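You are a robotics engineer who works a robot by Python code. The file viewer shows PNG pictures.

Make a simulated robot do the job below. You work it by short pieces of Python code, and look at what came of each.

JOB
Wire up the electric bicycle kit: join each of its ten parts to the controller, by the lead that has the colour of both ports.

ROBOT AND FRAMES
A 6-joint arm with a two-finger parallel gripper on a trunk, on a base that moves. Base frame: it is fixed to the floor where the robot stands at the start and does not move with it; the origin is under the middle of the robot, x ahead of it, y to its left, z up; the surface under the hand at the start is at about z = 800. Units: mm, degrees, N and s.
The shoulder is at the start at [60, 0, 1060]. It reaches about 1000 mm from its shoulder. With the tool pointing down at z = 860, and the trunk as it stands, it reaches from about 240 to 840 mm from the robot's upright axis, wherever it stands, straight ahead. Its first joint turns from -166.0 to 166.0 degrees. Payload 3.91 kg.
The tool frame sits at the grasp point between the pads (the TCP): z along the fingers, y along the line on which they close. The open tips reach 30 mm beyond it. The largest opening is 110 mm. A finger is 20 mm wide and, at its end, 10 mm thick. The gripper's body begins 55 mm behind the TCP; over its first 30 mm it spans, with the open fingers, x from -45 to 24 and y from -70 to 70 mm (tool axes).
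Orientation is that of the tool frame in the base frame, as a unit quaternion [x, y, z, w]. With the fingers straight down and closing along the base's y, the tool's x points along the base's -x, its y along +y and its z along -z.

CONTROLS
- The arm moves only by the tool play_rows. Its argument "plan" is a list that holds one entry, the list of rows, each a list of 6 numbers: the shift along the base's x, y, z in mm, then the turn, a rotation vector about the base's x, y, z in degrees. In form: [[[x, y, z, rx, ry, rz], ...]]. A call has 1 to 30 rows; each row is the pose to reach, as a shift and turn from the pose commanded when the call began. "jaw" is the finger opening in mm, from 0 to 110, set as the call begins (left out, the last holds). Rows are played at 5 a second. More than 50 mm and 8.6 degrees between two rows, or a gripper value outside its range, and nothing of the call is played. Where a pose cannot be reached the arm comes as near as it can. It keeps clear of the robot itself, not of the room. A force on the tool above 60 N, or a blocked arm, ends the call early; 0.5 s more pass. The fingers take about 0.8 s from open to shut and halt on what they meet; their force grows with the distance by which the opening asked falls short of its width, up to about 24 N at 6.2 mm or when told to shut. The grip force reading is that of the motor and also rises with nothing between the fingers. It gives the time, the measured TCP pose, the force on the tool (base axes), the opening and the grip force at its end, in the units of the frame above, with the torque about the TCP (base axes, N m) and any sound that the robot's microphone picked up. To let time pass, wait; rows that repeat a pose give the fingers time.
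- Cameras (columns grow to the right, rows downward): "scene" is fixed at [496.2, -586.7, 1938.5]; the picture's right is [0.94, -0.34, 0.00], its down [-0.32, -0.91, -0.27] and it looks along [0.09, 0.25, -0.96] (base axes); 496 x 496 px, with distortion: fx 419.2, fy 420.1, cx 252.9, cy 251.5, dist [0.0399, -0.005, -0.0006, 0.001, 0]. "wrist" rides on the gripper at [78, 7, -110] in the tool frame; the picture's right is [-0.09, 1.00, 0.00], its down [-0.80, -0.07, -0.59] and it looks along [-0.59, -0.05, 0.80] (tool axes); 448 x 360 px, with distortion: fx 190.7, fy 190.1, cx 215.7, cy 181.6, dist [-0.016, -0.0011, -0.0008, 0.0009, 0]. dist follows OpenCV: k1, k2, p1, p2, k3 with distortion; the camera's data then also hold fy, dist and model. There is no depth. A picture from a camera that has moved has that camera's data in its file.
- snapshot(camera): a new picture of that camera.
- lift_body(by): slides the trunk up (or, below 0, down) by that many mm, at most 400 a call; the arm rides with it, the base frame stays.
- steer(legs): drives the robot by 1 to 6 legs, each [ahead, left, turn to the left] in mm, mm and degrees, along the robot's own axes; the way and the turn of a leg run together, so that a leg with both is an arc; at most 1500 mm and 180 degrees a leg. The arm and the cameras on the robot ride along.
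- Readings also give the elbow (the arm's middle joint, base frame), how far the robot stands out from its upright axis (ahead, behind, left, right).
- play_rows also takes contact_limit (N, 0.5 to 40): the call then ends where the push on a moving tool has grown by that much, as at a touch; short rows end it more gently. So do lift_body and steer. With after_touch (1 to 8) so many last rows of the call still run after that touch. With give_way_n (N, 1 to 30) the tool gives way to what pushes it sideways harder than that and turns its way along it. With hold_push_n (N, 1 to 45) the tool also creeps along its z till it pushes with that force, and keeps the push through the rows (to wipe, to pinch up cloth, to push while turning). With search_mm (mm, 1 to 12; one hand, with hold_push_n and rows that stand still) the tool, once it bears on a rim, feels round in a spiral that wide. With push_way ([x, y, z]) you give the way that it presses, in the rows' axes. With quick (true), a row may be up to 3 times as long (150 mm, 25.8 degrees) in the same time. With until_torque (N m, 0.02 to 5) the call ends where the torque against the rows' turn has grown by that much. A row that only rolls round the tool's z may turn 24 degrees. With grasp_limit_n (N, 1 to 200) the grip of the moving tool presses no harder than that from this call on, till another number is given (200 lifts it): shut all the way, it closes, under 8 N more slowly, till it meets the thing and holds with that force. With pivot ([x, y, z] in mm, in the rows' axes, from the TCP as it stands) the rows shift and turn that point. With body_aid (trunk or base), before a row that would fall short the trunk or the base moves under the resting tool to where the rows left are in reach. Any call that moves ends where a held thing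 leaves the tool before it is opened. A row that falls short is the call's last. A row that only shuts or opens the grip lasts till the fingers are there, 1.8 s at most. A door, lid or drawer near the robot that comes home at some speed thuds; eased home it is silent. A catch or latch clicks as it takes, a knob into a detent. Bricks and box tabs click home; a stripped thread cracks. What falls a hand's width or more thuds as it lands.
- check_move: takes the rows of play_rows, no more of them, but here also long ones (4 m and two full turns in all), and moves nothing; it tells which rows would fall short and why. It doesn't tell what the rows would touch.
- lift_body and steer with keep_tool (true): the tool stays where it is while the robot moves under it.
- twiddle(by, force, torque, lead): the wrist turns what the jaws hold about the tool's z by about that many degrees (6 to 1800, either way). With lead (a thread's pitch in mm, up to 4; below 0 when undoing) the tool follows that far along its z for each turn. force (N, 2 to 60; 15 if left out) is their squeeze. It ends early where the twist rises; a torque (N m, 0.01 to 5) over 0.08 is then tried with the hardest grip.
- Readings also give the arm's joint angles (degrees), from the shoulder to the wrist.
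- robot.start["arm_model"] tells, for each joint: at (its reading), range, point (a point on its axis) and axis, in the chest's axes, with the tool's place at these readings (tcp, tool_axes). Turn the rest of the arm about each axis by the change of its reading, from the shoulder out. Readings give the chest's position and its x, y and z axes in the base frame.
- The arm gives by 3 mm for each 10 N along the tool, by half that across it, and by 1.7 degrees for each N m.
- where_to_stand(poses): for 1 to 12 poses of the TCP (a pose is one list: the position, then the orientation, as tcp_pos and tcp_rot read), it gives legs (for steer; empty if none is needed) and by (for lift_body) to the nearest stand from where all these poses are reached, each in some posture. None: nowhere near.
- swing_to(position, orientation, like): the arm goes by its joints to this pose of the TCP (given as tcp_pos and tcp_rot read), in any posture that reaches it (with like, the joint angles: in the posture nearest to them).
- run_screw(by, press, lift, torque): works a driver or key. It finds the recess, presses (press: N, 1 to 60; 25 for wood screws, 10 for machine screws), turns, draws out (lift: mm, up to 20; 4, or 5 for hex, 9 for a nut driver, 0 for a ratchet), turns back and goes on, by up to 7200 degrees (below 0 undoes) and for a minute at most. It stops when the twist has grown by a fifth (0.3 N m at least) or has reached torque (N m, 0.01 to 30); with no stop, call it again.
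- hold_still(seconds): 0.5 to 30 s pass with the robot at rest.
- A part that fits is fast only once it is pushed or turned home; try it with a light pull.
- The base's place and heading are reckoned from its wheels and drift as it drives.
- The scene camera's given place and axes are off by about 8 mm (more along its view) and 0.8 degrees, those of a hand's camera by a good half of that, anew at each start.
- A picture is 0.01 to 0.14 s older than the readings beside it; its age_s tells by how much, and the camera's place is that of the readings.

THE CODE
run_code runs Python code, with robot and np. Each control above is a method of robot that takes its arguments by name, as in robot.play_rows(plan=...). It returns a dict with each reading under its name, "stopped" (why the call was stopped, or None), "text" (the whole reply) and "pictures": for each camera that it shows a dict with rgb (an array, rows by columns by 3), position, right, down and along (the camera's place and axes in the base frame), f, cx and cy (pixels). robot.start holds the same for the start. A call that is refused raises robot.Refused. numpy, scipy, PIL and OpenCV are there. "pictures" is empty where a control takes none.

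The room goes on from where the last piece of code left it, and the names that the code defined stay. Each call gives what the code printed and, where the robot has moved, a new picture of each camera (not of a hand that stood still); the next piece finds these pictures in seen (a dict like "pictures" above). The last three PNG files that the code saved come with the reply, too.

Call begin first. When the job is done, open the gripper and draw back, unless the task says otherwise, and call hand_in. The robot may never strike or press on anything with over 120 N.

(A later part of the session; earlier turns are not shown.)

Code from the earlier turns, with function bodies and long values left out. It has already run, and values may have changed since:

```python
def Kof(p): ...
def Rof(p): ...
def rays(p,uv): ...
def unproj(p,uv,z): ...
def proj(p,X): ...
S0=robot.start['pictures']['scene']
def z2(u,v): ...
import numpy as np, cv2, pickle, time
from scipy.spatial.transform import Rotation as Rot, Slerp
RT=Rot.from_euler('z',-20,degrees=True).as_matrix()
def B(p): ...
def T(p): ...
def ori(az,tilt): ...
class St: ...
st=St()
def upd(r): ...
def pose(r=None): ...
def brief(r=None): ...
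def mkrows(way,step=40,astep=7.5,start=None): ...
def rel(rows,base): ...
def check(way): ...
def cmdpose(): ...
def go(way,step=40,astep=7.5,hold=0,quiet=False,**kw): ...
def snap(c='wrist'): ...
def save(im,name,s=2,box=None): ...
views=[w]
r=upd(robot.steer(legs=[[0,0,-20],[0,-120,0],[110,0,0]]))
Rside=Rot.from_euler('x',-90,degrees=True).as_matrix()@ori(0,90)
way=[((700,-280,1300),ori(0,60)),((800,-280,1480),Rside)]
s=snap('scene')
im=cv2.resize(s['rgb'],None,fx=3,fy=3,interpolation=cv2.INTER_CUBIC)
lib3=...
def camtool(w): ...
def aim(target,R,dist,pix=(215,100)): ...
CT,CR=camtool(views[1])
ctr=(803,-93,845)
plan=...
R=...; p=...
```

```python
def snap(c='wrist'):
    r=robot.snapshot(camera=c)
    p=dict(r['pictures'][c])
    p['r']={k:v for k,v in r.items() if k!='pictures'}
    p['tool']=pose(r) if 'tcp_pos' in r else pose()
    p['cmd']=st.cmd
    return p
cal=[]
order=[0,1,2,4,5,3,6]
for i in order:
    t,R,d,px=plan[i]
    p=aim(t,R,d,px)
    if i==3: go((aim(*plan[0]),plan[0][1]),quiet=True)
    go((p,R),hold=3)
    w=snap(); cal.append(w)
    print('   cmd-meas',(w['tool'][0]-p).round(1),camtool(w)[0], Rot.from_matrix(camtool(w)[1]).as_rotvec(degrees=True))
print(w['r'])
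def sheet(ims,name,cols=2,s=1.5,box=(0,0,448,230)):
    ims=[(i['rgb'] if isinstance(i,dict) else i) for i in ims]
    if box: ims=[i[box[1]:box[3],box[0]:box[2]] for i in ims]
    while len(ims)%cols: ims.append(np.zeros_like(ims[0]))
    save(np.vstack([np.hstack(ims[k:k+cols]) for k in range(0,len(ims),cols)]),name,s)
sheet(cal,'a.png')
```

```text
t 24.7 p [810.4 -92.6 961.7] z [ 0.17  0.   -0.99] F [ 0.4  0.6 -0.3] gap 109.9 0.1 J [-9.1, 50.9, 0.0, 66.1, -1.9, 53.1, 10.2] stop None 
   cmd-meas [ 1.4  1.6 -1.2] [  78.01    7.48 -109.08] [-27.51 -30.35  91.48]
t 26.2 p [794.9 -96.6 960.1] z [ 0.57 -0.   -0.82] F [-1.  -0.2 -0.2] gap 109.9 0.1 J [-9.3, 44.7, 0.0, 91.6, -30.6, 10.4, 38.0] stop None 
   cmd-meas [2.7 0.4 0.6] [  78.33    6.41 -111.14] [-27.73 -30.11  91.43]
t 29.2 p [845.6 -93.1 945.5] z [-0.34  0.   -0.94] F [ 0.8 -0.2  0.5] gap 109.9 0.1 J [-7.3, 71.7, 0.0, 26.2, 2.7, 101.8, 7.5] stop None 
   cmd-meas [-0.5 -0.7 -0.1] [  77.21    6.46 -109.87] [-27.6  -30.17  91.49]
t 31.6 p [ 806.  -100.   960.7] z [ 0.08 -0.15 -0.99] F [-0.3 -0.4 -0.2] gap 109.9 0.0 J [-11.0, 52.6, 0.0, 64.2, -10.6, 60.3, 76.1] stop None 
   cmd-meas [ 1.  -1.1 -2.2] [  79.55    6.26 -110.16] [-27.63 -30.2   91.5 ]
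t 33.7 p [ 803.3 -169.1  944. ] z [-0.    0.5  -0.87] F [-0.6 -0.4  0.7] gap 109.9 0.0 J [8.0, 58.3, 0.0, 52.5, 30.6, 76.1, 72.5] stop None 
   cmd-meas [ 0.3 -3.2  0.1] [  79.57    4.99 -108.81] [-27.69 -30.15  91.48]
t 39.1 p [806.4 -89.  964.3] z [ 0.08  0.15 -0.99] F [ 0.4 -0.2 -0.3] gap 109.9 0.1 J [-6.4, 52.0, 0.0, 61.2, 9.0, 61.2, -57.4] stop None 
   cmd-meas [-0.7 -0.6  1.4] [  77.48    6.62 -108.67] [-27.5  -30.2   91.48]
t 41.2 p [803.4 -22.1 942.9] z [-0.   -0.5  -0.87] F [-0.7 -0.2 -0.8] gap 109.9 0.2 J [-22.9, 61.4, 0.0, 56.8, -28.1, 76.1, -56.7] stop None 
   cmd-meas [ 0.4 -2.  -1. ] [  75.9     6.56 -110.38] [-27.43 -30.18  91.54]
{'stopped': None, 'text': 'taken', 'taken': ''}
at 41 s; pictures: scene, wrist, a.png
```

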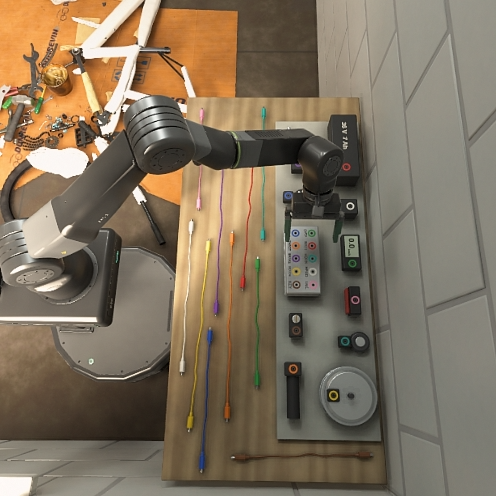

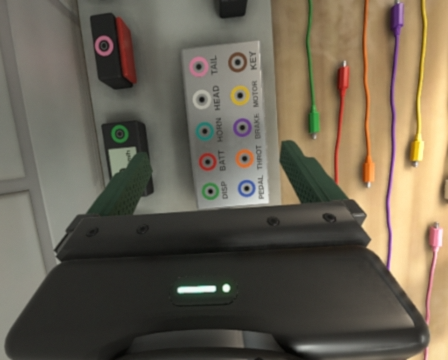

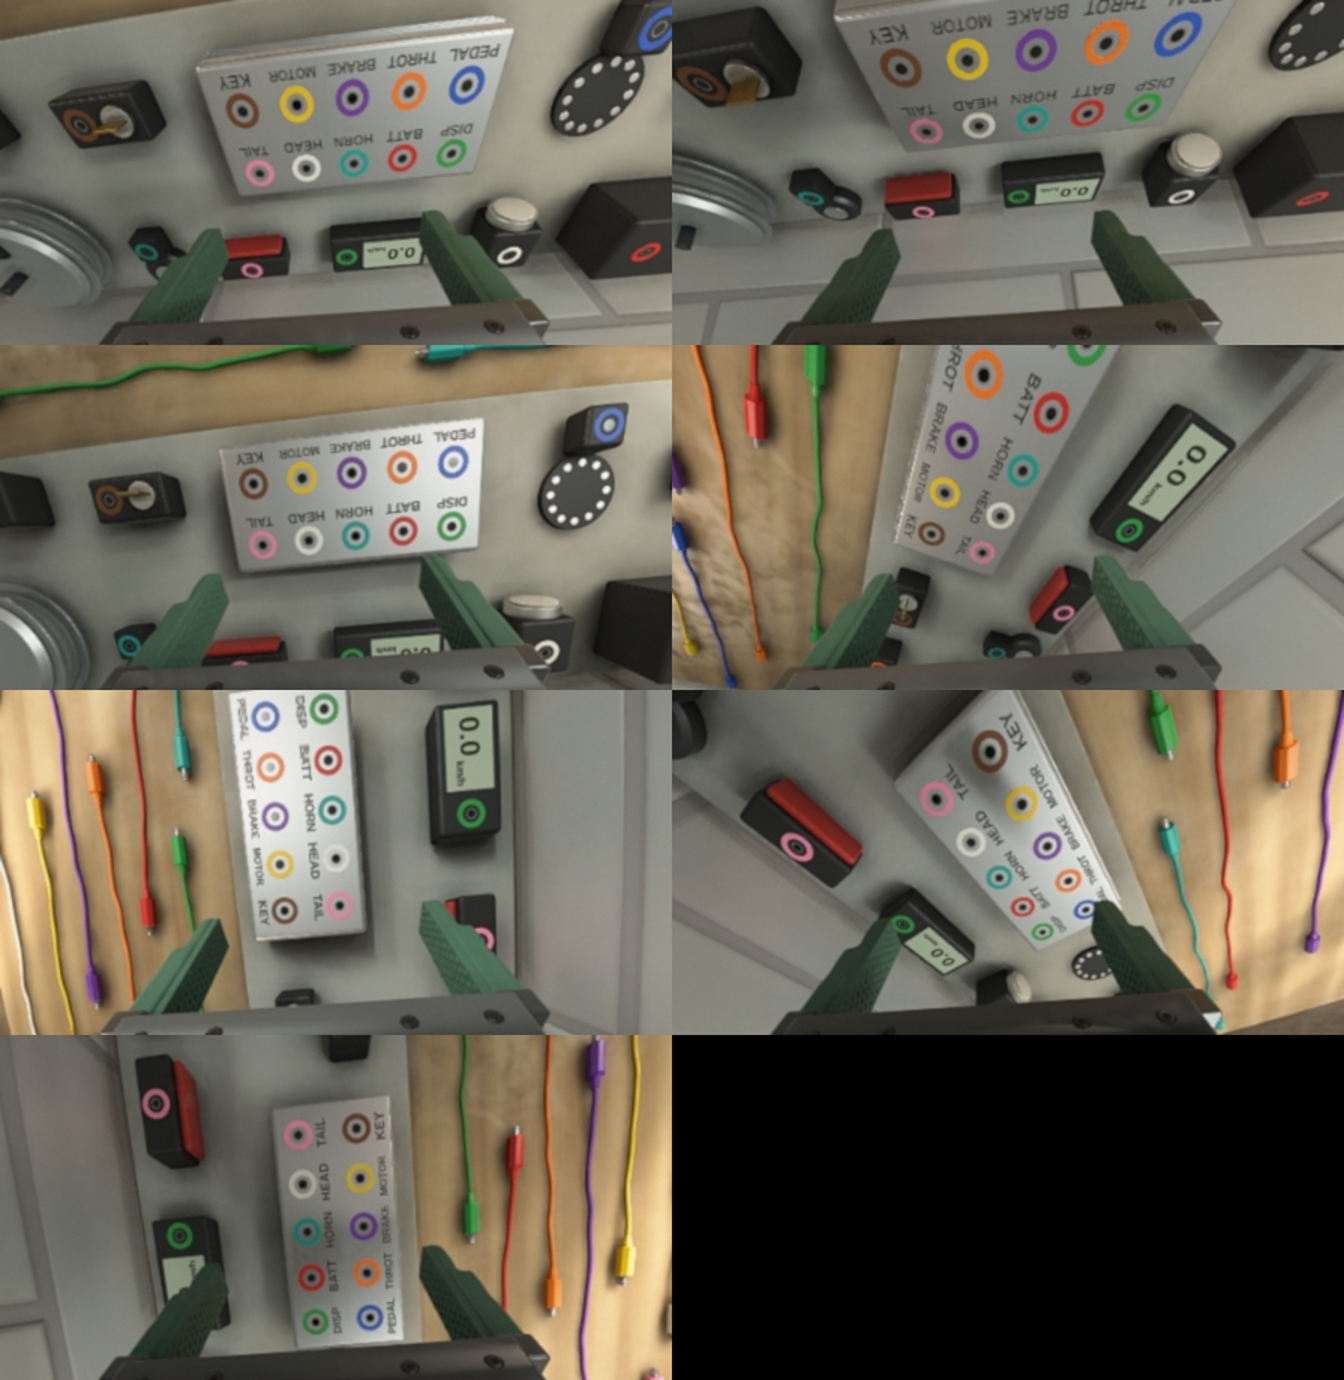

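```python
pl=[((860,190,990),ori(0,10)),((895,150,975),ori(0,-8)),((890,60,960),ori(0,0)),((800,100,950),ori(0,5)),((890,-100,950),ori(0,0)),((890,-230,950),ori(0,0)),((800,-290,950),ori(0,0)),((880,-350,960),ori(0,0)),((830,-420,970),ori(0,10)),((850,-380,970),ori(-50,10)),((860,-250,960),ori(-60,0)),((860,-100,960),ori(-60,0)),((850,60,980),ori(-40,0)),((850,200,1000),ori(-30,0))]
print(check(pl))
go(((800,0,990),ori(30,0)),quiet=True)
cal2=[]
for p,R in pl:
    r=go((p,R),hold=3,quiet=True)
    if st.cmd is None: break
    cal2.append(snap())
brief()
sheet(cal2,'a.png',3,1.1)
```

```text
would fall short: row 2 (row 2: joint 3 at its end (1 is at the shoulder); short by 15.0 mm and 5.0 degrees; another posture of the arm reaches the last pose; with body_aid the robot looks for a place from which the rows are in reach)
!! stopped: None err 12.9 4.4
t 46.9 p [887.3 160.2 976.5] z [-0.06 -0.   -1.  ] F [-0.2 -0.1  0.6] gap 109.9 0.1 J [-26.1, 79.5, 0.0, 3.0, 1.6, 100.6, 26.2] stop None
at 47 s; pictures: scene, wrist, a.png
```

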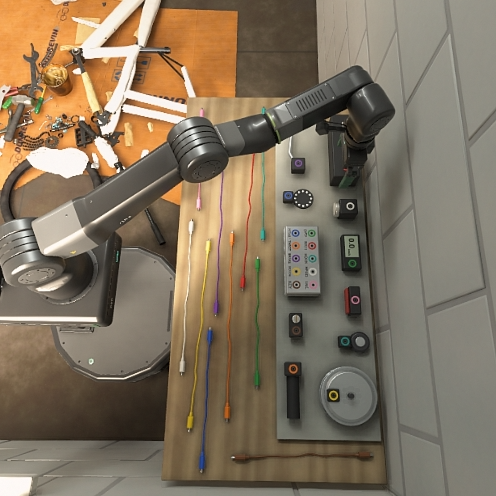

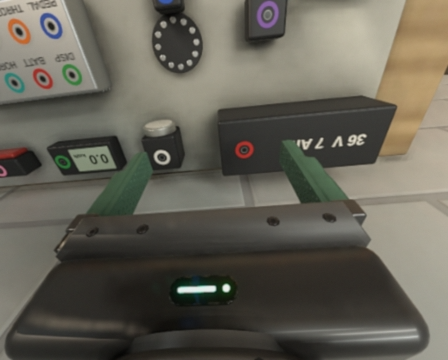

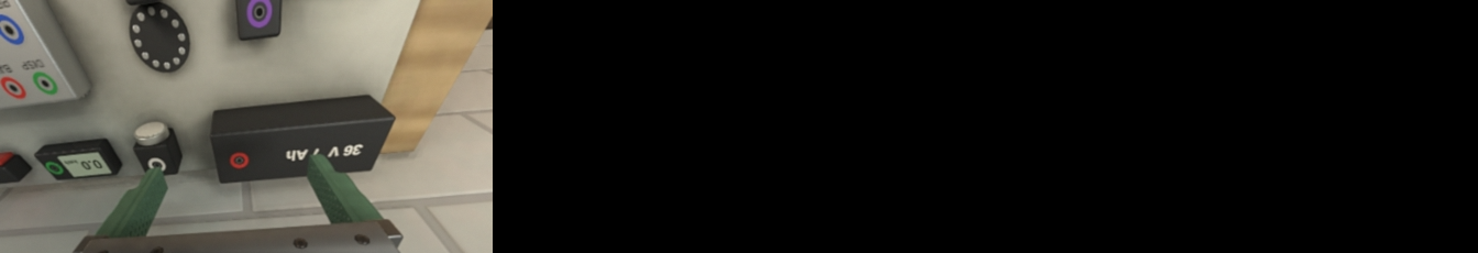

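```python
cal2.append(snap())
for p,R in pl[2:]:
    r=go((p,R),hold=3,quiet=True)
    if st.cmd is None: break
    cal2.append(snap())
brief()
sheet(cal2,'a.png',3,1.1)
```

```text
!! stopped: None err 6.1 0.4
t 53.5 p [ 887.1 -233.7  953.9] z [-0.    0.01 -1.  ] F [0.1 0.4 0.5] gap 109.9 0.0 J [3.6, 67.1, 0.0, 33.1, 0.3, 79.9, -3.8] stop None
at 54 s; pictures: scene, wrist, a.png
```

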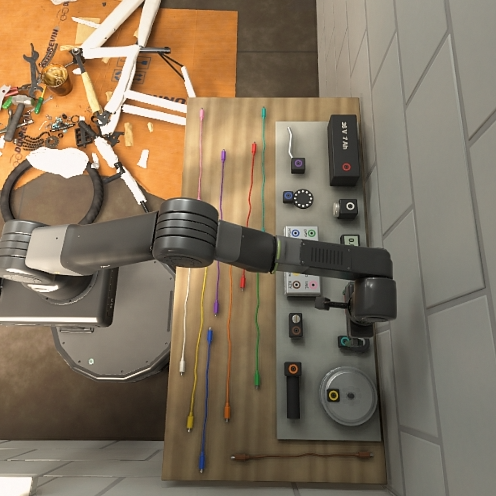

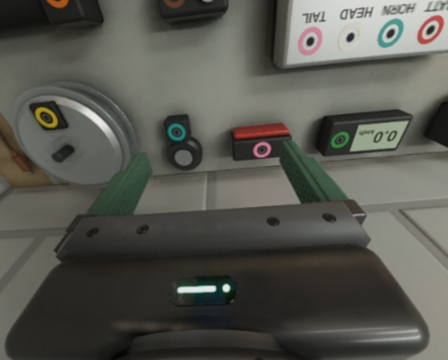

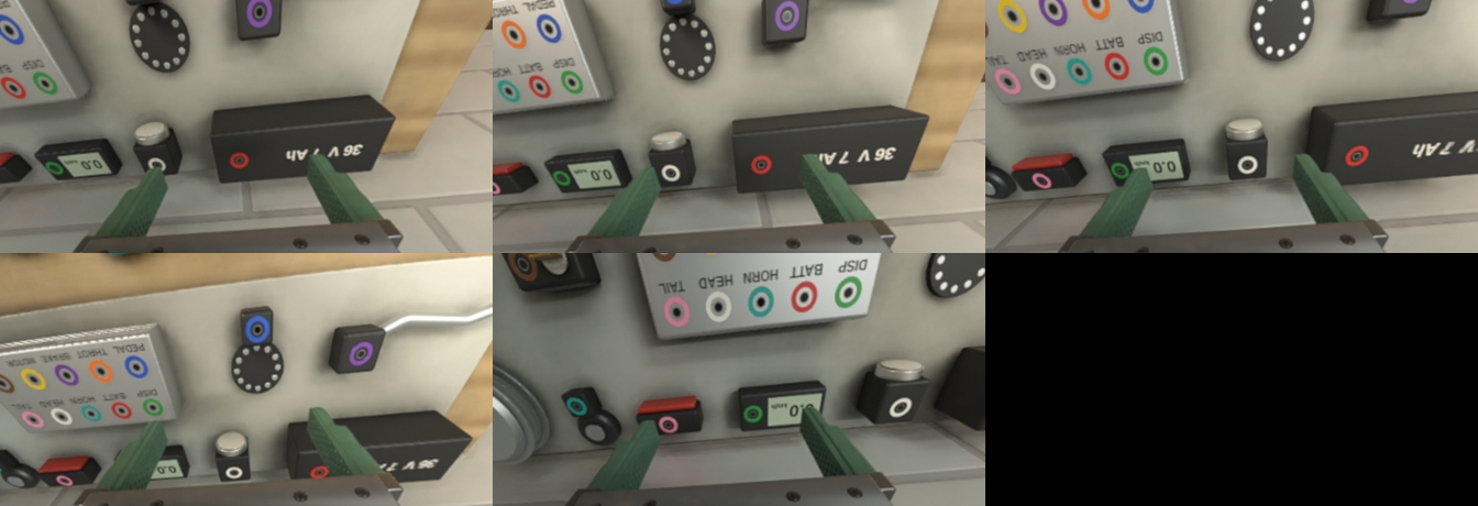

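```python
cal2.append(snap())
for p,R in pl[6:]:
    r=go((p,R),hold=3,quiet=True)
    if r['stopped']: break
    w=snap(); cal2.append(w)
    print('   cmd-meas',(w['tool'][0]-p).round(1),camtool(w)[0])
brief()
sheet(cal2[5:],'a.png',3,1.1)
```

```text
cmd-meas [-0.6 -0.9 -3.6] [  79.25    6.75 -109.89]
   cmd-meas [ 3.   1.8 -0.5] [  77.46    7.08 -109.58]
   cmd-meas [1.7 3.1 0.2] [  78.82    6.45 -110.15]
   cmd-meas [ 2.   3.4 -0.8] [  78.29    7.64 -107.77]
   cmd-meas [ 2.1  2.1 -0.5] [  79.5     6.85 -108.85]
!! stopped: None err 8.0 0.3
   cmd-meas [ 7.4  3.  -0.9] [  77.85    5.58 -108.33]
   cmd-meas [-3.8 -3.7  0.9] [  78.95    6.8  -109.65]
   cmd-meas [-3.  -2.5 -0.8] [  77.91    5.56 -109.11]
t 67.6 p [847.  197.5 999.2] z [ 0. -0. -1.] F [ 0.5 -0.3  0.5] gap 109.9 0.1 J [-30.4, 68.9, 0.0, 21.9, 0.0, 88.9, 60.7] stop None
at 68 s; pictures: scene, wrist, a.png
```

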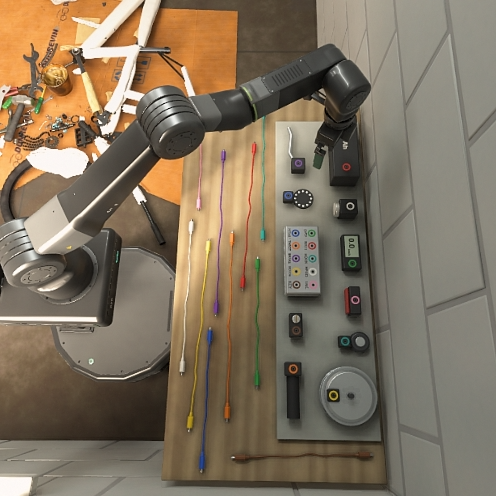

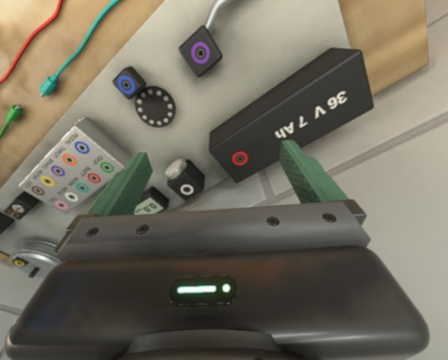

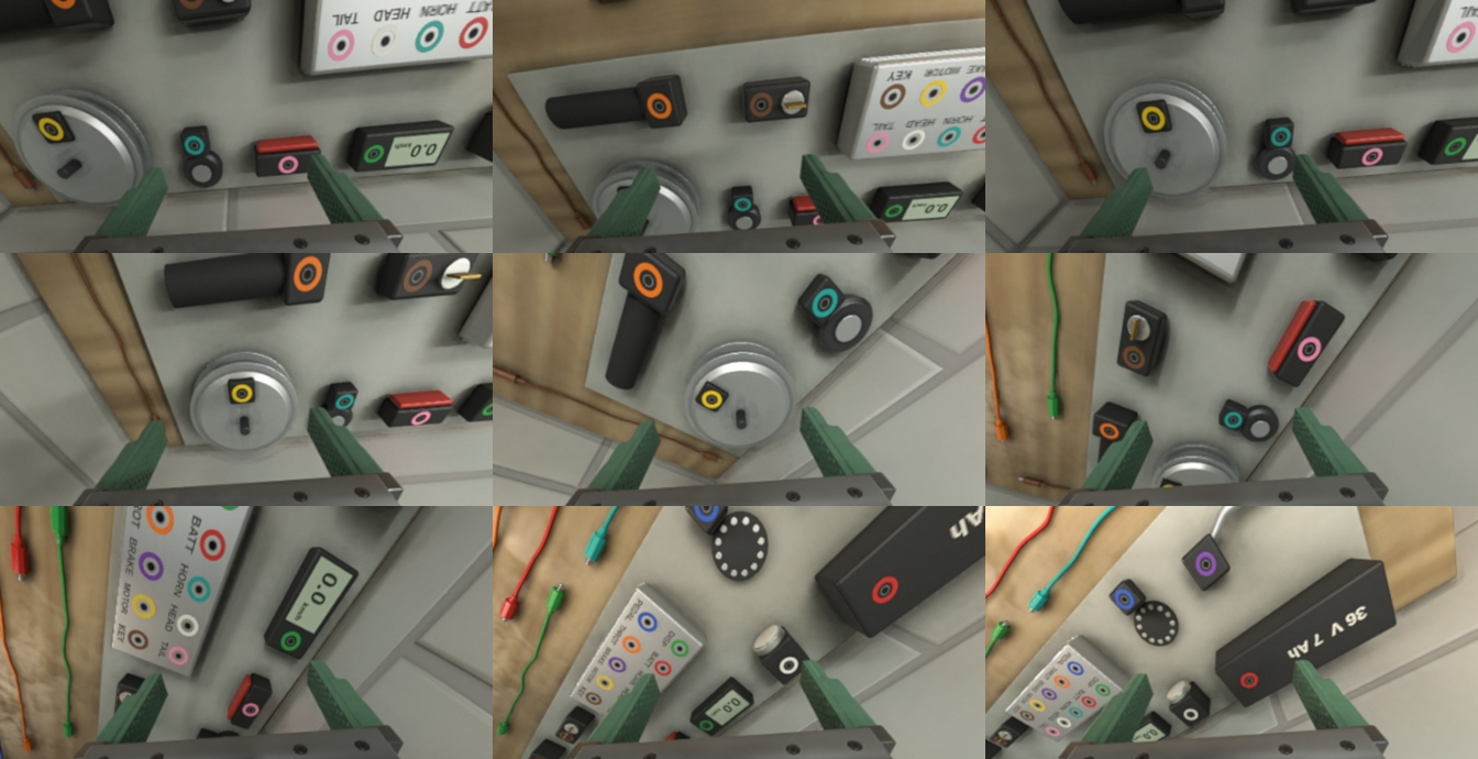

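```python
from scipy.optimize import least_squares, minimize
from scipy.ndimage import map_coordinates
allv=cal+cal2
pickle.dump(allv,open('cal.pkl','wb'))
cols=['green','red','teal','white','pink','blue','orange','purple','yellow','brown']
px0={'c_green':(647,592),'c_red':(648,642),'c_teal':(650,694),'c_white':(651,746),'c_pink':(652,799),'c_blue':(582,592),'c_orange':(583,642),'c_purple':(584,694),'c_yellow':(585,746),'c_brown':(586,799),
'p_green':(809,713),'p_red':(786,328),'p_teal':(781,1025),'p_white':(801,484),'p_pink':(821,860),'p_blue':(553,441),'p_orange':(573,1135),'p_purple':(594,313),'p_yellow':(734,1241),'p_brown':(585,982)}
# hand clicks for a first triangulation: (view index, sheet px)
def c1(k,x,y): return (k,((x-(k%2)*672)/1.5,(y-(k//2)*345)/1.5))
def c2(k,x,y): return (7+5+k,((x-(k%3)*492.8)/1.1,(y-(k//3)*253)/1.1))
def c3(k,x,y): return (7+k,((x-(k%3)*492.8)/1.1,(y-(k//3)*253)/1.1))
clicks={'c_green':[c1(0,451,153),c1(4,323,709),c1(6,315,1322)],'c_pink':[c1(0,260,173),c1(4,339,905),c1(6,297,1134)],'c_blue':[c1(0,466,85),c1(4,265,716),c1(6,370,1317)],'c_brown':[c1(0,241,111),c1(4,284,910),c1(6,356,1128)],
'p_green':[c1(0,347,257),c1(4,471,813),c1(6,179,1235)],'p_pink':[c1(0,252,270),c1(6,156,1103),c2(5,1310,348)],'p_teal':[c2(0,194,145),c2(4,825,302),c2(5,1232,420)],'p_yellow':[c2(0,51,129),c2(3,241,393),c2(4,711,399)],
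'p_orange':[c2(1,659,106),c2(4,647,280),c2(5,1108,431)],'p_brown':[c2(1,761,104),c2(3,418,275),c2(5,1133,357)],'p_white':[c3(2,1247,164),c3(4,900,407),c2(8,1190,714)],'p_red':[c3(2,1356,155),c2(7,884,589),c2(8,1249,680)],
'p_purple':[c3(3,361,353),c2(8,1206,564),c3(0,259,12)],'p_blue':[c3(3,257,329),c2(8,1124,598),c1(2,609,424)]}
def tri(os,ds):
    A=np.zeros((3,3));b=np.zeros(3)
    for o,d in zip(os,ds):
        M=np.eye(3)-np.outer(d,d);A+=M;b+=M@o
    X=np.linalg.solve(A,b)
    return X,[np.linalg.norm(np.cross(X-o,d)) for o,d in zip(os,ds)]
P0={}
for n,c in clicks.items():
    X,e=tri([allv[k]['position'] for k,_ in c],[rays(allv[k],[q])[0] for k,q in c])
    P0[n]=T(X); print(n,T(X),np.round(e,1), T(unproj(S0,[z2(*px0[n])],X[2])[0])-T(X))
for i,c in enumerate(['red','teal','white']): P0['c_'+c]=P0['c_green']+(P0['c_pink']-P0['c_green'])*(i+1)/4
for i,c in enumerate(['orange','purple','yellow']): P0['c_'+c]=P0['c_blue']+(P0['c_brown']-P0['c_blue'])*(i+1)/4
```

```text
c_green [812.85   2.38 855.26] [2.1 3.  3.7] [ 10.49 -26.16  -0.  ]
c_pink [ 814.08 -137.32  855.57] [1.9 2.7 3.9] [  8.05 -28.99  -0.  ]
c_blue [770.24   1.84 855.57] [2.  2.8 3.3] [  9.02 -25.98   0.  ]
c_brown [ 771.26 -137.94  855.61] [2.3 2.6 3.7] [  7.66 -28.7    0.  ]
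p_green [919.19 -75.14 843.57] [2.3 2.2 3.3] [ 11.66 -29.45  -0.  ]
p_pink [ 922.98 -176.1   846.53] [0.9 3.  2.3] [  9.2 -28.    0. ]
p_teal [ 891.05 -281.53  839.3 ] [1.7 0.3 1.8] [ 10.84 -27.59   0.  ]
p_yellow [ 855.52 -413.28  858.58] [0.9 1.  1.8] [  6.47 -25.23  -0.  ]
p_orange [ 758.2  -352.78  851.35] [0.7 0.8 1.4] [  8.2  -25.12  -0.  ]
p_brown [ 767.74 -258.67  842.41] [0.6 1.7 1.7] [  9.2 -24.8   0. ]
p_white [919.84  81.31 854.05] [0.6 0.3 0.8] [ 12.1  -25.85   0.  ]
p_red [910.56 192.11 872.77] [0.9 1.2 0.4] [ 12.53 -28.22  -0.  ]
p_purple [781.37 221.59 839.51] [0.6 0.8 1.3] [ 12.31 -29.24  -0.  ]
p_blue [751.11 121.3  834.15] [1.2 1.1 0.6] [ 12.03 -26.01   0.  ]
at 68 s; pictures: none, as the robot has not moved
```

```python
lib4=r'''
from scipy.optimize import least_squares, minimize
from scipy.ndimage import map_coordinates
# cameras are held in table axes as (o,Rc); intrinsics from the picture
def cam_given(w): return T(w['position']), RT.T@orth(Rof(w))
def orth(M):
    U,_,V=np.linalg.svd(M); return U@V
def cproj(w,cam,X):
    c=(np.asarray(X,float).reshape(-1,3)-cam[0])@cam[1]
    x=c[:,0]/c[:,2]; y=c[:,1]/c[:,2]; r2=x*x+y*y
    k1,k2,p1,p2,k3=w['dist']
    f=1+k1*r2+k2*r2*r2
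    return np.c_[(x*f+2*p1*x*y+p2*(r2+2*x*x))*w['f']+w['cx'],(y*f+p1*(r2+2*y*y)+2*p2*x*y)*w['fy']+w['cy']]
def crays(w,cam,uv):
    n=cv2.undistortPoints(np.array(uv,float).reshape(-1,1,2),Kof(w),np.array(w['dist'],float)).reshape(-1,2)
    d=np.c_[n,np.ones(len(n))]@cam[1].T
    return d/np.linalg.norm(d,axis=1,keepdims=True)
def cunproj(w,cam,uv,z):
    d=crays(w,cam,uv); return cam[0]+d*((z-cam[0][2])/d[:,2])[:,None]
def samp(w,uv):
    im=w['rgb'].astype(np.float32)
    return np.stack([map_coordinates(im[:,:,k],[uv[:,1],uv[:,0]],order=1,mode='nearest') for k in range(3)],1)
_rr=np.arange(0.5,12.6,1.0); _aa=np.arange(32)*np.pi/16
_pol=np.stack([np.outer(_rr,np.cos(_aa)),np.outer(_rr,np.sin(_aa)),np.zeros((len(_rr),32))],-1).reshape(-1,3)
def ringscore(w,cam,X):
    X=np.asarray(X).reshape(-1,3)
    v=samp(w,cproj(w,cam,(X[:,None]+_pol[None]).reshape(-1,3))).reshape(len(X),len(_rr),32,3)
    m=v.mean(2); win=((v-m[:,:,None])**2).mean((1,2,3)); bt=m.var(1).mean(1)
    return bt/(bt+win+5)
def ringfind(w,cam,X,rad=6):
    g=np.arange(-rad,rad+.01,1.0); G=np.array([[a,b,0] for a in g for b in g])
    s=ringscore(w,cam,X+G); X1=X+G[s.argmax()]
    r=minimize(lambda d:-ringscore(w,cam,X1+[d[0],d[1],0])[0],[0,0],method='Nelder-Mead',options=dict(xatol=.02,fatol=1e-4,initial_simplex=[[0,0],[.5,0],[0,.5]]))
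    return X1+[r.x[0],r.x[1],0],-r.fun
'''
exec(lib4); open('lib4.py','w').write(lib4)
names=list(P0)
def detect(camf,P,rad):
    obs=[]
    for k,w in enumerate(allv):
        cam=camf(k)
        for j,n in enumerate(names):
            q=cproj(w,cam,P[n]+np.array([[0,0,0],[11,0,0],[-11,0,0],[0,11,0],[0,-11,0]]))
            if ((P[n]-cam[0])@cam[1])[2]<50 or q[:,0].min()<2 or q[:,0].max()>445 or q[:,1].min()<2 or q[:,1].max()>205: continue
            if (cam[0][2]-P[n][2])/np.linalg.norm(cam[0]-P[n])<0.55: continue
            X,s=ringfind(w,cam,P[n],rad)
            if s>0.75: obs.append((k,j,cproj(w,cam,X)[0],s))
    return obs
obs=detect(lambda k:cam_given(allv[k]),P0,6)
print(len(obs))
def mkcam(mode,k,h):
    w=allv[k]
    if mode=='cam': o,Rc=cam_given(w)
    else:
        p,R=w['tool']; o=p+R@CT; Rc=R@CR
    return o+Rc@h[:3],Rc@Rot.from_rotvec(np.radians(h[3:6])).as_matrix()
def ba(mode,obs,free=0):
    K=len(allv)
    ks=np.array([o[0] for o in obs]); js=np.array([o[1] for o in obs]); uv=np.array([o[2] for o in obs])
    def res(x):
        h=x[:6]; P=x[6:66].reshape(-1,3); out=np.zeros_like(uv)
        for k in range(K):
            m=ks==k
            if not m.any(): continue
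            o,Rc=mkcam(mode,k,h)
            if free:
                d=x[66+6*k:72+6*k]; o=o+d[:3]; Rc=Rot.from_rotvec(np.radians(d[3:])).as_matrix()@Rc
            out[m]=cproj(allv[k],(o,Rc),P[js[m]])-uv[m]
        if free: return np.r_[out.ravel()/0.2,(x[66:].reshape(-1,6)/[free,free,free,.15,.15,.15]).ravel()]
        return out.ravel()
    x0=np.r_[np.zeros(6),np.array([P0[n] for n in names]).ravel(),np.zeros(6*K if free else 0)]
    r=least_squares(res,x0,loss='soft_l1')
    e=res(r.x)[:2*len(obs)]*(0.2 if free else 1)
    print(mode,free,'h',r.x[:6],'rms',np.sqrt((e**2).mean()),'med',np.median(abs(e)))
    return r.x,e
xa,ea=ba('cam',obs); xb,eb=ba('tool',obs); xc,ec=ba('cam',obs,0.7)
print(xc[66:].reshape(-1,6))
```

```text
184
cam 0 h [ 2.56  0.42 -3.72 -0.43  0.01  0.16] rms 0.4391113741759316 med 0.2765279129213809
tool 0 h [ 1.97  2.81 -3.93 -0.23 -0.03  0.15] rms 0.5151599353850673 med 0.27715415894203943
cam 0.7 h [ 2.17  0.09 -4.07 -0.5   0.05  0.19] rms 0.035986327130771885 med 0.024173296571817104
[[-0.2  -0.34  0.01  0.06 -0.02  0.09]
 [ 0.59 -0.34 -1.15 -0.03  0.   -0.04]
 [-0.5   0.53  0.41  0.04  0.09 -0.03]
 [ 0.01  0.02  0.1  -0.04 -0.05 -0.  ]
 [ 0.38 -0.42  0.06 -0.01 -0.   -0.05]
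 [ 0.01  0.18  0.03  0.06  0.04  0.04]
 [-0.48  0.25  0.61 -0.01  0.09 -0.02]
 [-0.14 -0.33  0.1  -0.08  0.   -0.01]
 [ 0.24  0.21  0.81 -0.03 -0.04 -0.01]
 [ 0.35  0.29 -0.28  0.01 -0.   -0.05]
 [ 0.22 -0.64 -0.21 -0.02 -0.02 -0.01]
 [ 0.73  0.19 -0.31 -0.03 -0.05  0.02]
 [-0.14 -0.16 -0.06 -0.    0.   -0.08]
 [ 0.91  0.21 -0.13 -0.06 -0.06  0.  ]
 [-0.18  0.06 -0.27  0.    0.05 -0.02]
 [-0.25 -0.1  -0.28 -0.03  0.08 -0.02]
 [-0.48 -0.2   0.41 -0.08  0.06 -0.04]
 [ 0.2   0.13 -0.14  0.03 -0.06  0.06]
 [-0.16  0.37  0.77  0.02  0.01  0.01]
 [-0.53 -0.32 -0.91  0.01  0.04 -0.02]
 [-0.16  0.28  0.24  0.03  0.01  0.1 ]]
at 68 s; pictures: none, as the robot has not moved
```

```python
cts=np.array([camtool(w)[0] for w in allv+views]); CT0=cts.mean(0)
CR0=Rot.from_matrix([orth(camtool(w)[1]) for w in allv+views]).mean().as_matrix()
print(CT0,cts.std(0))
def tool_from_cam(w):
    o,Rc=cam_given(w); R=Rc@CR0.T; return o-R@CT0,R
def tool_avg(w):
    p1,R1=tool_from_cam(w); p2,R2=w['tool']
    return (p1+p2)/2, Rot.from_matrix([R1,R2]).mean().as_matrix()
def mkcam(mode,k,h):
    p,R=tool_avg(allv[k]); o=p+R@CT0; Rc=R@CR0
    return o+Rc@h[:3],Rc@Rot.from_rotvec(np.radians(h[3:6])).as_matrix()
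xd,ed=ba('avg',obs,0.4)
print(xd[66:].reshape(-1,6).std(0))
h=xd[:6]; CT=CT0+CR0@h[:3]; CR=CR0@Rot.from_rotvec(np.radians(h[3:6])).as_matrix()
PORT={n:xd[6+3*j:9+3*j].copy() for j,n in enumerate(names)}
for n in sorted(PORT): print(n,PORT[n],sum(o[1]==names.index(n) for o in obs))
print(CT)
pickle.dump(dict(CT=CT,CR=CR,CT0=CT0,CR0=CR0,PORT=PORT),open('calib.pkl','wb'))
def cam_of(w):
    p,R=tool_avg(w); return p+R@CT,R@CR
def overlay(w,cam,segs,s=4,box=(0,0,448,230),pts=()):
    im=cv2.resize(w['rgb'],None,fx=s,fy=s,interpolation=cv2.INTER_CUBIC)
    for poly,col in segs:
        q=(cproj(w,cam,poly)+.5)*s-.5
        cv2.polylines(im,[np.round(q*16).astype(np.int32)],False,col,1,cv2.LINE_AA,4)
    for P,col in pts:
        q=((cproj(w,cam,P)+.5)*s-.5)[0]
        cv2.circle(im,tuple(np.round(q*16).astype(int)),40,col,-1,cv2.LINE_AA,4)
    return im[int(box[1]*s):int(box[3]*s),int(box[0]*s):int(box[2]*s)]
def fingers(g):
    return [(np.array([[10,s*g/2,-30],[10,s*g/2,30],[-10,s*g/2,30],[-10,s*g/2,-30]]),(255,0,0)) for s in (1,-1)]
save(overlay(cal[6],(CT,CR),fingers(110),6,(100,120,340,220)),'a.png',1)
```

```text
[  78.24    6.86 -109.54] [0.88 0.87 0.83]
avg 0.4 h [ 1.82  0.6  -4.08 -0.47  0.01  0.18] rms 0.041978880815615724 med 0.028929407554741715
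[0.18 0.18 0.3  0.04 0.07 0.05]
c_blue [770.18   5.05 852.5 ] 9
c_brown [ 770.83 -138.94  852.78] 11
c_green [814.15   5.24 852.5 ] 13
c_orange [770.33 -30.97 852.57] 11
c_pink [ 814.79 -138.72  852.78] 13
c_purple [770.51 -66.97 852.65] 11
c_red [814.32 -30.79 852.54] 14
c_teal [814.48 -66.76 852.71] 14
c_white [ 814.58 -102.7   852.78] 14
c_yellow [ 770.65 -102.95  852.83] 12
p_blue [752.41 123.09 838.31] 3
p_brown [ 769.35 -256.96  844.94] 5
p_green [923.35 -75.21 840.65] 12
p_orange [ 759.82 -352.01  852.83] 3
p_pink [ 923.84 -176.18  848.72] 11
p_purple [781.97 223.48 842.17] 2
p_red [912.25 194.05 877.27] 6
p_teal [ 894.36 -281.3   838.94] 8
p_white [921.66  83.92 858.41] 8
p_yellow [ 854.94 -411.11  863.79] 4
[  80.01    8.84 -113.17]
at 68 s; pictures: a.png
```

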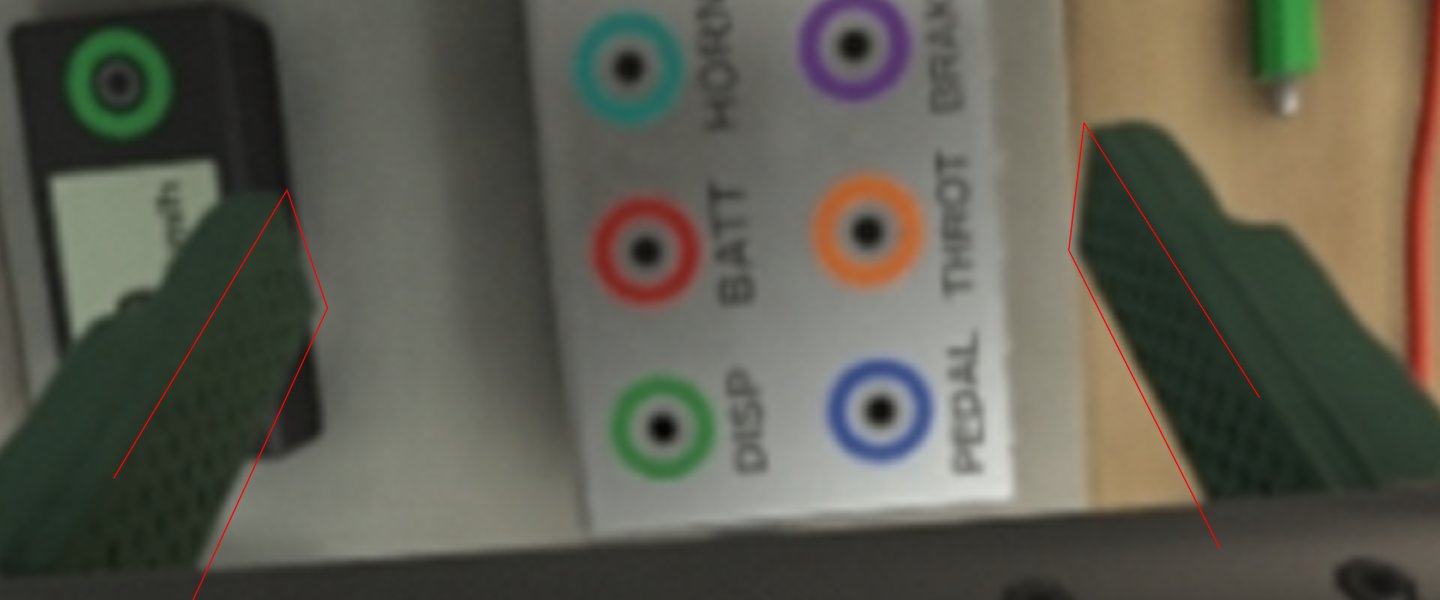

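```python
uvs=np.array([z2(*px0[n]) for n in names]); Pw=np.array([PORT[n] for n in names])
o0,Rc0=cam_given(S0)
def scam(x): return o0+x[:3],Rc0@Rot.from_rotvec(np.radians(x[3:])).as_matrix()
def fitS(uvs): return least_squares(lambda x:np.r_[(cproj(S0,scam(x),Pw)-uvs).ravel()/0.1,x[:3]/15,x[3:]/1.2],np.zeros(6),loss='soft_l1')
r=fitS(uvs); SC=scam(r.x)
uvs=np.array([cproj(S0,SC,ringfind(S0,SC,PORT[n],2)[0])[0] for n in names])
r=fitS(uvs); SC=scam(r.x); print(r.x,np.abs(cproj(S0,SC,Pw)-uvs).mean())
ends={'pink':[(208,93),(194,503)],'white':[(168,536),(127,1163)],'purple':[(295,256),(263,925)],'yellow':[(236,615),(156,1389)],'blue':[(241,968),(206,1551)],'orange':[(330,583),(308,1350)],'red':[(419,227),(369,826)],'teal':[(455,87),(451,628)],'green':[(431,685),(429,1217)],'brown':[(326,1491),(893,1480)]}
for c,e in ends.items():
    X=cunproj(S0,SC,[z2(*q) for q in e],807); print(c,X[0],X[1],np.linalg.norm(X[0]-X[1]).round(),'ports dist',np.linalg.norm(PORT['c_'+c]-PORT['p_'+c]).round())
gp=cunproj(S0,SC,[z2(431,715)],807)[0]
go(((760,100,980),ori(-30,0)),quiet=True)
pv=[]
for R,d,px in [(ori(-90,-50),185,(215,110)),(ori(-40,-20),190,(215,100)),(ori(0,0),180,(215,90)),(ori(70,-20),190,(215,100))]:
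    p=aim(gp,R,d,px); print(p,check([(p,R)]))
```

```text
[ 1.77  2.07 -1.25  1.22 -0.55 -0.45] 0.023315678216884805
pink [486.74 429.48 807.  ] [493.96  85.59 807.  ] 344.0 ports dist 115.0
white [476.58  59.75 807.  ] [ 476.05 -372.62  807.  ] 432.0 ports dist 215.0
purple [559.96 287.78 807.  ] [ 557.11 -218.79  807.  ] 507.0 ports dist 291.0
yellow [528.47   0.5  807.  ] [ 503.35 -505.39  807.  ] 507.0 ports dist 320.0
blue [ 543.66 -247.56  807.  ] [ 539.32 -593.78  807.  ] 346.0 ports dist 120.0
orange [594.63  25.57 807.  ] [ 596.8  -481.78  807.  ] 507.0 ports dist 321.0
red [653.7  313.76 807.  ] [ 626.82 -150.23  807.  ] 465.0 ports dist 246.0
teal [679.85 437.29 807.  ] [681.53  -7.   807.  ] 444.0 ports dist 229.0
green [667.92 -49.23 807.  ] [ 671.29 -402.39  807.  ] 353.0 ports dist 136.0
brown [ 610.6  -560.32  807.  ] [ 954.64 -546.7   807.  ] 344.0 ports dist 118.0
!! stopped: None err 7.6 0.6
[ 664.43 -138.55  826.68] every row is in reach
[ 709.43 -111.36  862.06] every row is in reach
[713.4  -76.37 870.39] every row is in reach
[692.04 -18.48 862.06] every row is in reach
at 69 s; pictures: scene, wrist
```

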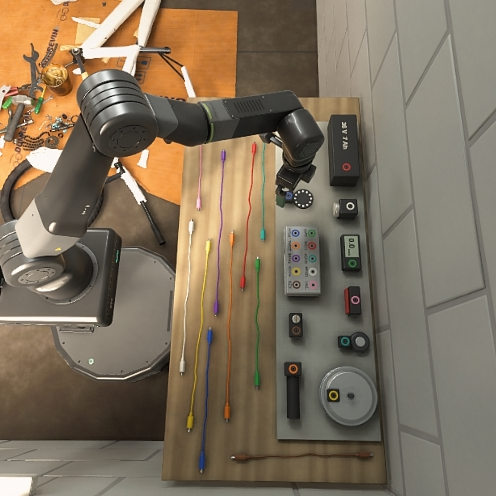

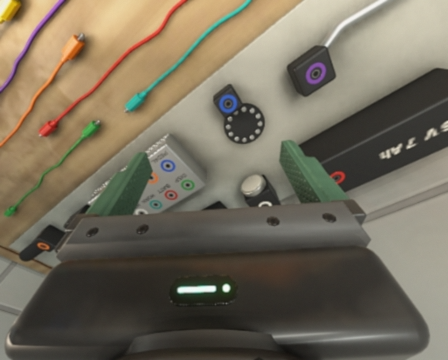

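```python
def bx(pts,z):
    X=cunproj(S0,SC,[z2(*q) for q in pts],z); return [X[:,0].min(),X[:,0].max(),X[:,1].min(),X[:,1].max(),z]
OBST={'ctrl':bx([(537,565),(670,565),(682,835),(547,835)],853),'batt':bx([(722,120),(825,120),(838,368),(733,368)],877),
'head':bx([(735,470),(828,457),(830,520),(740,520)],858),'disp':bx([(772,600),(838,600),(845,735),(780,735)],841),'tail':bx([(783,808),(838,808),(845,915),(790,915)],849),
'horn':bx([(755,1003),(803,1048),(880,1026),(842,988),(842,1064)],839),'motor':bx([(688,1243),(912,1243),(803,1128),(803,1360)],856),'motorport':bx([(710,1216),(758,1266)],864),'axle':bx([(795,1233),(820,1255)],882),
'thr':bx([(540,1108),(605,1163)],853),'grip':bx([(548,1163),(600,1335)],848),'keyb':bx([(557,912),(610,1008)],845),'key':bx([(582,920),(592,955)],868),
'ped':bx([(535,425),(572,460)],838),'peddisc':bx([(572,417),(653,495)],822),'brake':bx([(567,292),(620,335)],842),'lever':bx([(550,168),(575,292)],835),'board':bx([(503,147),(510,1415),(923,1423)],808)}
for k,v in OBST.items(): print(k,np.round(v))
print(cunproj(S0,SC,[z2(*q) for q in [(150,50),(835,52),(48,1580),(946,1594)]],802), cunproj(S0,SC,[(100,440),(160,441),(318,90),(316,10)],0))
lib5=r'''
ZT=802.
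def boxpts(x0,x1,y0,y1,z0,z1,d=5):
    g=[np.linspace(a,b,max(2,int(np.ceil((b-a)/d))+1)) for a,b in ((x0,x1),(y0,y1),(z0,z1))]
    P=np.stack(np.meshgrid(*g),-1).reshape(-1,3)
    m=(P[:,0]==x0)|(P[:,0]==x1)|(P[:,1]==y0)|(P[:,1]==y1)|(P[:,2]==z0)|(P[:,2]==z1)
    return P[m]
_BODY=np.vstack([boxpts(-22,24,-70,70,-100,-52,7),boxpts(-45,-22,-45,45,-100,-58,7),boxpts(-38,38,-38,38,-170,-100,10),boxpts(-45,45,-45,45,-245,-165,12),boxpts(70,100,-16,30,-140,-110,7),boxpts(38,70,-10,20,-145,-120,10)])
def handpts(gap):
    f=[]
    for s in (1,-1):
        a=boxpts(-10,10,gap/2,gap/2+10,5,30,3); b=boxpts(-10,10,gap/2,gap/2+17,-52,5,4)
        f+= [a*[1,s,1],b*[1,s,1]]
    return np.vstack(f)
PLUGGED={}
def clear(p,R,gap=30,skip=()):
    out={}
    for nm,P in (('fing',handpts(gap)),('body',_BODY)):
        W=p+P@R.T; d={}
        d['table']=(W[:,2]-ZT).min(); d['wall']=min((995-W[:,0]).min(),(W[:,1]+650).min())
        ob=dict(OBST)
        for n in PLUGGED:
            q=PORT[n]; ob['plug_'+n]=[q[0]-7,q[0]+7,q[1]-7,q[1]+7,q[2]+38]
        for k,(u0,u1,v0,v1,z) in ob.items():
            if k in skip: continue
            q=np.c_[np.maximum(u0-W[:,0],W[:,0]-u1),np.maximum(v0-W[:,1],W[:,1]-v1),W[:,2]-z]
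            d[k]=(np.linalg.norm(np.maximum(q,0),axis=1)+np.minimum(q.max(1),0)).min()
        ks=sorted(d,key=d.get)[:3]; out[nm]=[(k,round(float(d[k]),1)) for k in ks]
    return out
def minclear(p,R,gap=30,skip=()):
    c=clear(p,R,gap,skip); return min(c['fing'][0],c['body'][0],key=lambda t:t[1])
class Halt(Exception): pass
def go(way,step=40,astep=7.5,hold=2,quiet=False,margin=8,chk=True,**kw):
    if isinstance(way,tuple): way=[way]
    base=pose()
    rows=mkrows(way,step,astep,start=base)
    if margin is not None:
        gap=kw.get('jaw',st.last['finger_gap']); m0=minclear(*base,gap)[1]
        for p,R in rows:
            m=minclear(p,R,gap)
            if m[1]<min(margin,m0-0.5): raise Halt('clearance %s at %s'%(m,p.round()))
    if chk:
        sub=rows if len(rows)<=30 else [rows[i] for i in np.linspace(0,len(rows)-1,30).astype(int)]
        t=robot.check_move(plan=[rel(sub,base)])['text']
        if 'every row is in reach' not in t: raise Halt(t)
    rows+= [rows[-1]]*hold
    while rows:
        ch,rows=rows[:30],rows[30:]
        r=upd(robot.play_rows(plan=[rel(ch,base)],**kw))
        p,R=pose()
        err=np.linalg.norm(p-ch[-1][0]); aerr=np.degrees(Rot.from_matrix(R@ch[-1][1].T).magnitude())
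        if r['stopped'] or err>12 or aerr>4:
            if 'contact_limit' in kw: 
                if not quiet: brief()
                return r
            print(r['text']); raise Halt('stopped %s err %.1f %.1f'%(r['stopped'],err,aerr))
        base=ch[-1]
    if not quiet: brief()
    return r
def still(t=0.5): return upd(robot.hold_still(seconds=t))
'''
exec(lib5); open('lib5.py','w').write(lib5)
still()
pv=[]
go(((690,0,950),ori(0,0)),jaw=60,quiet=True)
for R,d,px in [(ori(70,-20),185,(215,100)),(ori(0,0),180,(215,90)),(ori(-40,-20),185,(215,100)),(ori(-90,-50),195,(215,125))]:
    p=aim(gp,R,d,px); print(p,clear(p,R,60))
    go((p,R)); pv.append(snap())
sheet(pv,'a.png',2,5,(145,50,285,170))
```

```text
ctrl [ 740.  833. -164.   25.  853.]
batt [874. 948. 162. 361. 877.]
head [877. 942.  57. 105. 858.]
disp [902. 947. -91.   6. 841.]
tail [ 901.  937. -213. -142.  849.]
horn [ 879.  958. -305. -257.  839.]
motor [ 828.  963. -477. -345.  856.]
motorport [ 841.  869. -425. -397.  864.]
axle [ 888.  902. -417. -405.  882.]
thr [ 740.  779. -368. -336.  853.]
grip [ 745.  775. -466. -369.  848.]
keyb [ 752.  785. -273. -213.  845.]
key [ 766.  772. -243. -221.  868.]
ped [740. 766. 109. 136. 838.]
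peddisc [768. 825.  90. 150. 822.]
brake [763. 801. 206. 240. 842.]
lever [752. 769. 244. 348. 835.]
board [ 717.  975. -516.  383.  808.]
[[ 438.06  471.53  802.  ]
 [ 978.37  474.61  802.  ]
 [ 444.48 -611.43  802.  ]
 [ 982.59 -607.69  802.  ]] [[  13.77 -630.64    0.  ]
 [ 266.77 -631.91    0.  ]
 [ 982.36 1125.07    0.  ]
 [ 982.94 1659.56    0.  ]]
[691.96 -19.04 857.1 ] {'fing': [('ctrl', 0.5), ('board', 17.5), ('table', 23.5)], 'body': [('ctrl', 43.2), ('board', 88.2), ('table', 94.2)]}
Traceback (most recent call last):
  File "code17", line 78, in <module>
    go((p,R)); pv.append(snap())
    ~~^^^^^^^
Halt: clearance ('ctrl', 7.0) at [692. -17. 867.]
at 71 s; pictures: scene, wrist
```

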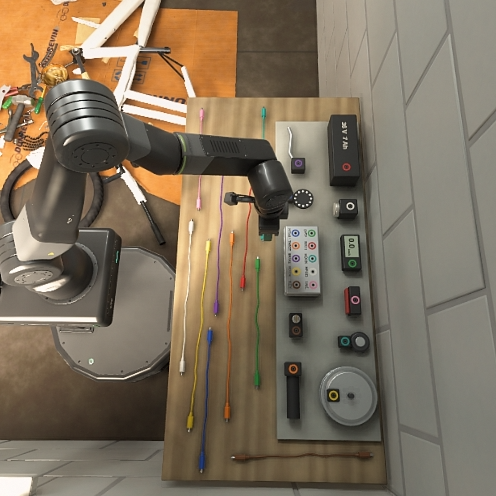

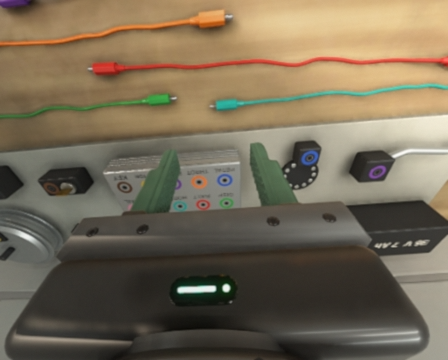

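```python
lib5=lib5.replace("995-W","980-W").replace("W[:,1]+650","W[:,1]+622"); exec(lib5); open('lib5.py','w').write(lib5)
pv=[]
for R,d,px in [(ori(80,-25),188,(215,110)),(ori(0,0),180,(215,115)),(ori(-40,-20),185,(215,110)),(ori(-90,-50),195,(215,125))]:
    p=aim(gp,R,d,px); print(p,clear(p,R,30))
    go((p,R),jaw=30); pv.append(snap())
sheet(pv,'a.png',2,5,(145,60,285,180))
```

```text
[681.13 -19.11 856.34] {'fing': [('board', 21.0), ('table', 22.9), ('ctrl', 25.3)], 'body': [('ctrl', 38.9), ('board', 81.9), ('table', 87.9)]}
t 73.7 p [679.5 -17.1 857.4] z [-0.08 -0.42 -0.9 ] F [-0.2 -0.7  0.5] gap 29.6 0.1 J [-26.3, 57.8, 0.0, 81.4, -23.8, 58.7, -38.3] stop None 
[693.96 -74.56 865.37] {'fing': [('board', 30.5), ('table', 33.4), ('ctrl', 35.7)], 'body': [('ctrl', 68.6), ('key', 103.9), ('keyb', 105.7)]}
t 77.2 p [694.  -75.  863.5] z [ 0.  0. -1.] F [-0.3 -0.2  0.2] gap 29.6 0.0 J [-12.5, 52.0, 0.0, 84.3, -0.2, 43.7, 12.6] stop None 
[ 703.05 -105.18  857.81] {'fing': [('ctrl', 9.0), ('board', 18.2), ('table', 24.2)], 'body': [('ctrl', 43.9), ('key', 67.2), ('keyb', 68.6)]}
t 79.0 p [ 702.2 -105.5  858.1] z [-0.26  0.22 -0.94] F [-0.5  0.1 -0.9] gap 29.6 0.0 J [-3.6, 58.5, 0.0, 69.8, 14.6, 67.1, 35.9] stop None 
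[ 665.92 -132.39  842.2 ] {'fing': [('table', 13.3), ('board', 27.5), ('ctrl', 41.7)], 'body': [('ctrl', 21.6), ('keyb', 31.9), ('key', 33.8)]}
t 81.5 p [ 667.7 -133.3  841.9] z [ 0.    0.77 -0.64] F [0.2 0.3 0.3] gap 29.6 0.0 J [14.2, 61.5, 0.0, 76.0, 52.5, 69.7, 44.2] stop None
at 81 s; pictures: scene, wrist, a.png
```

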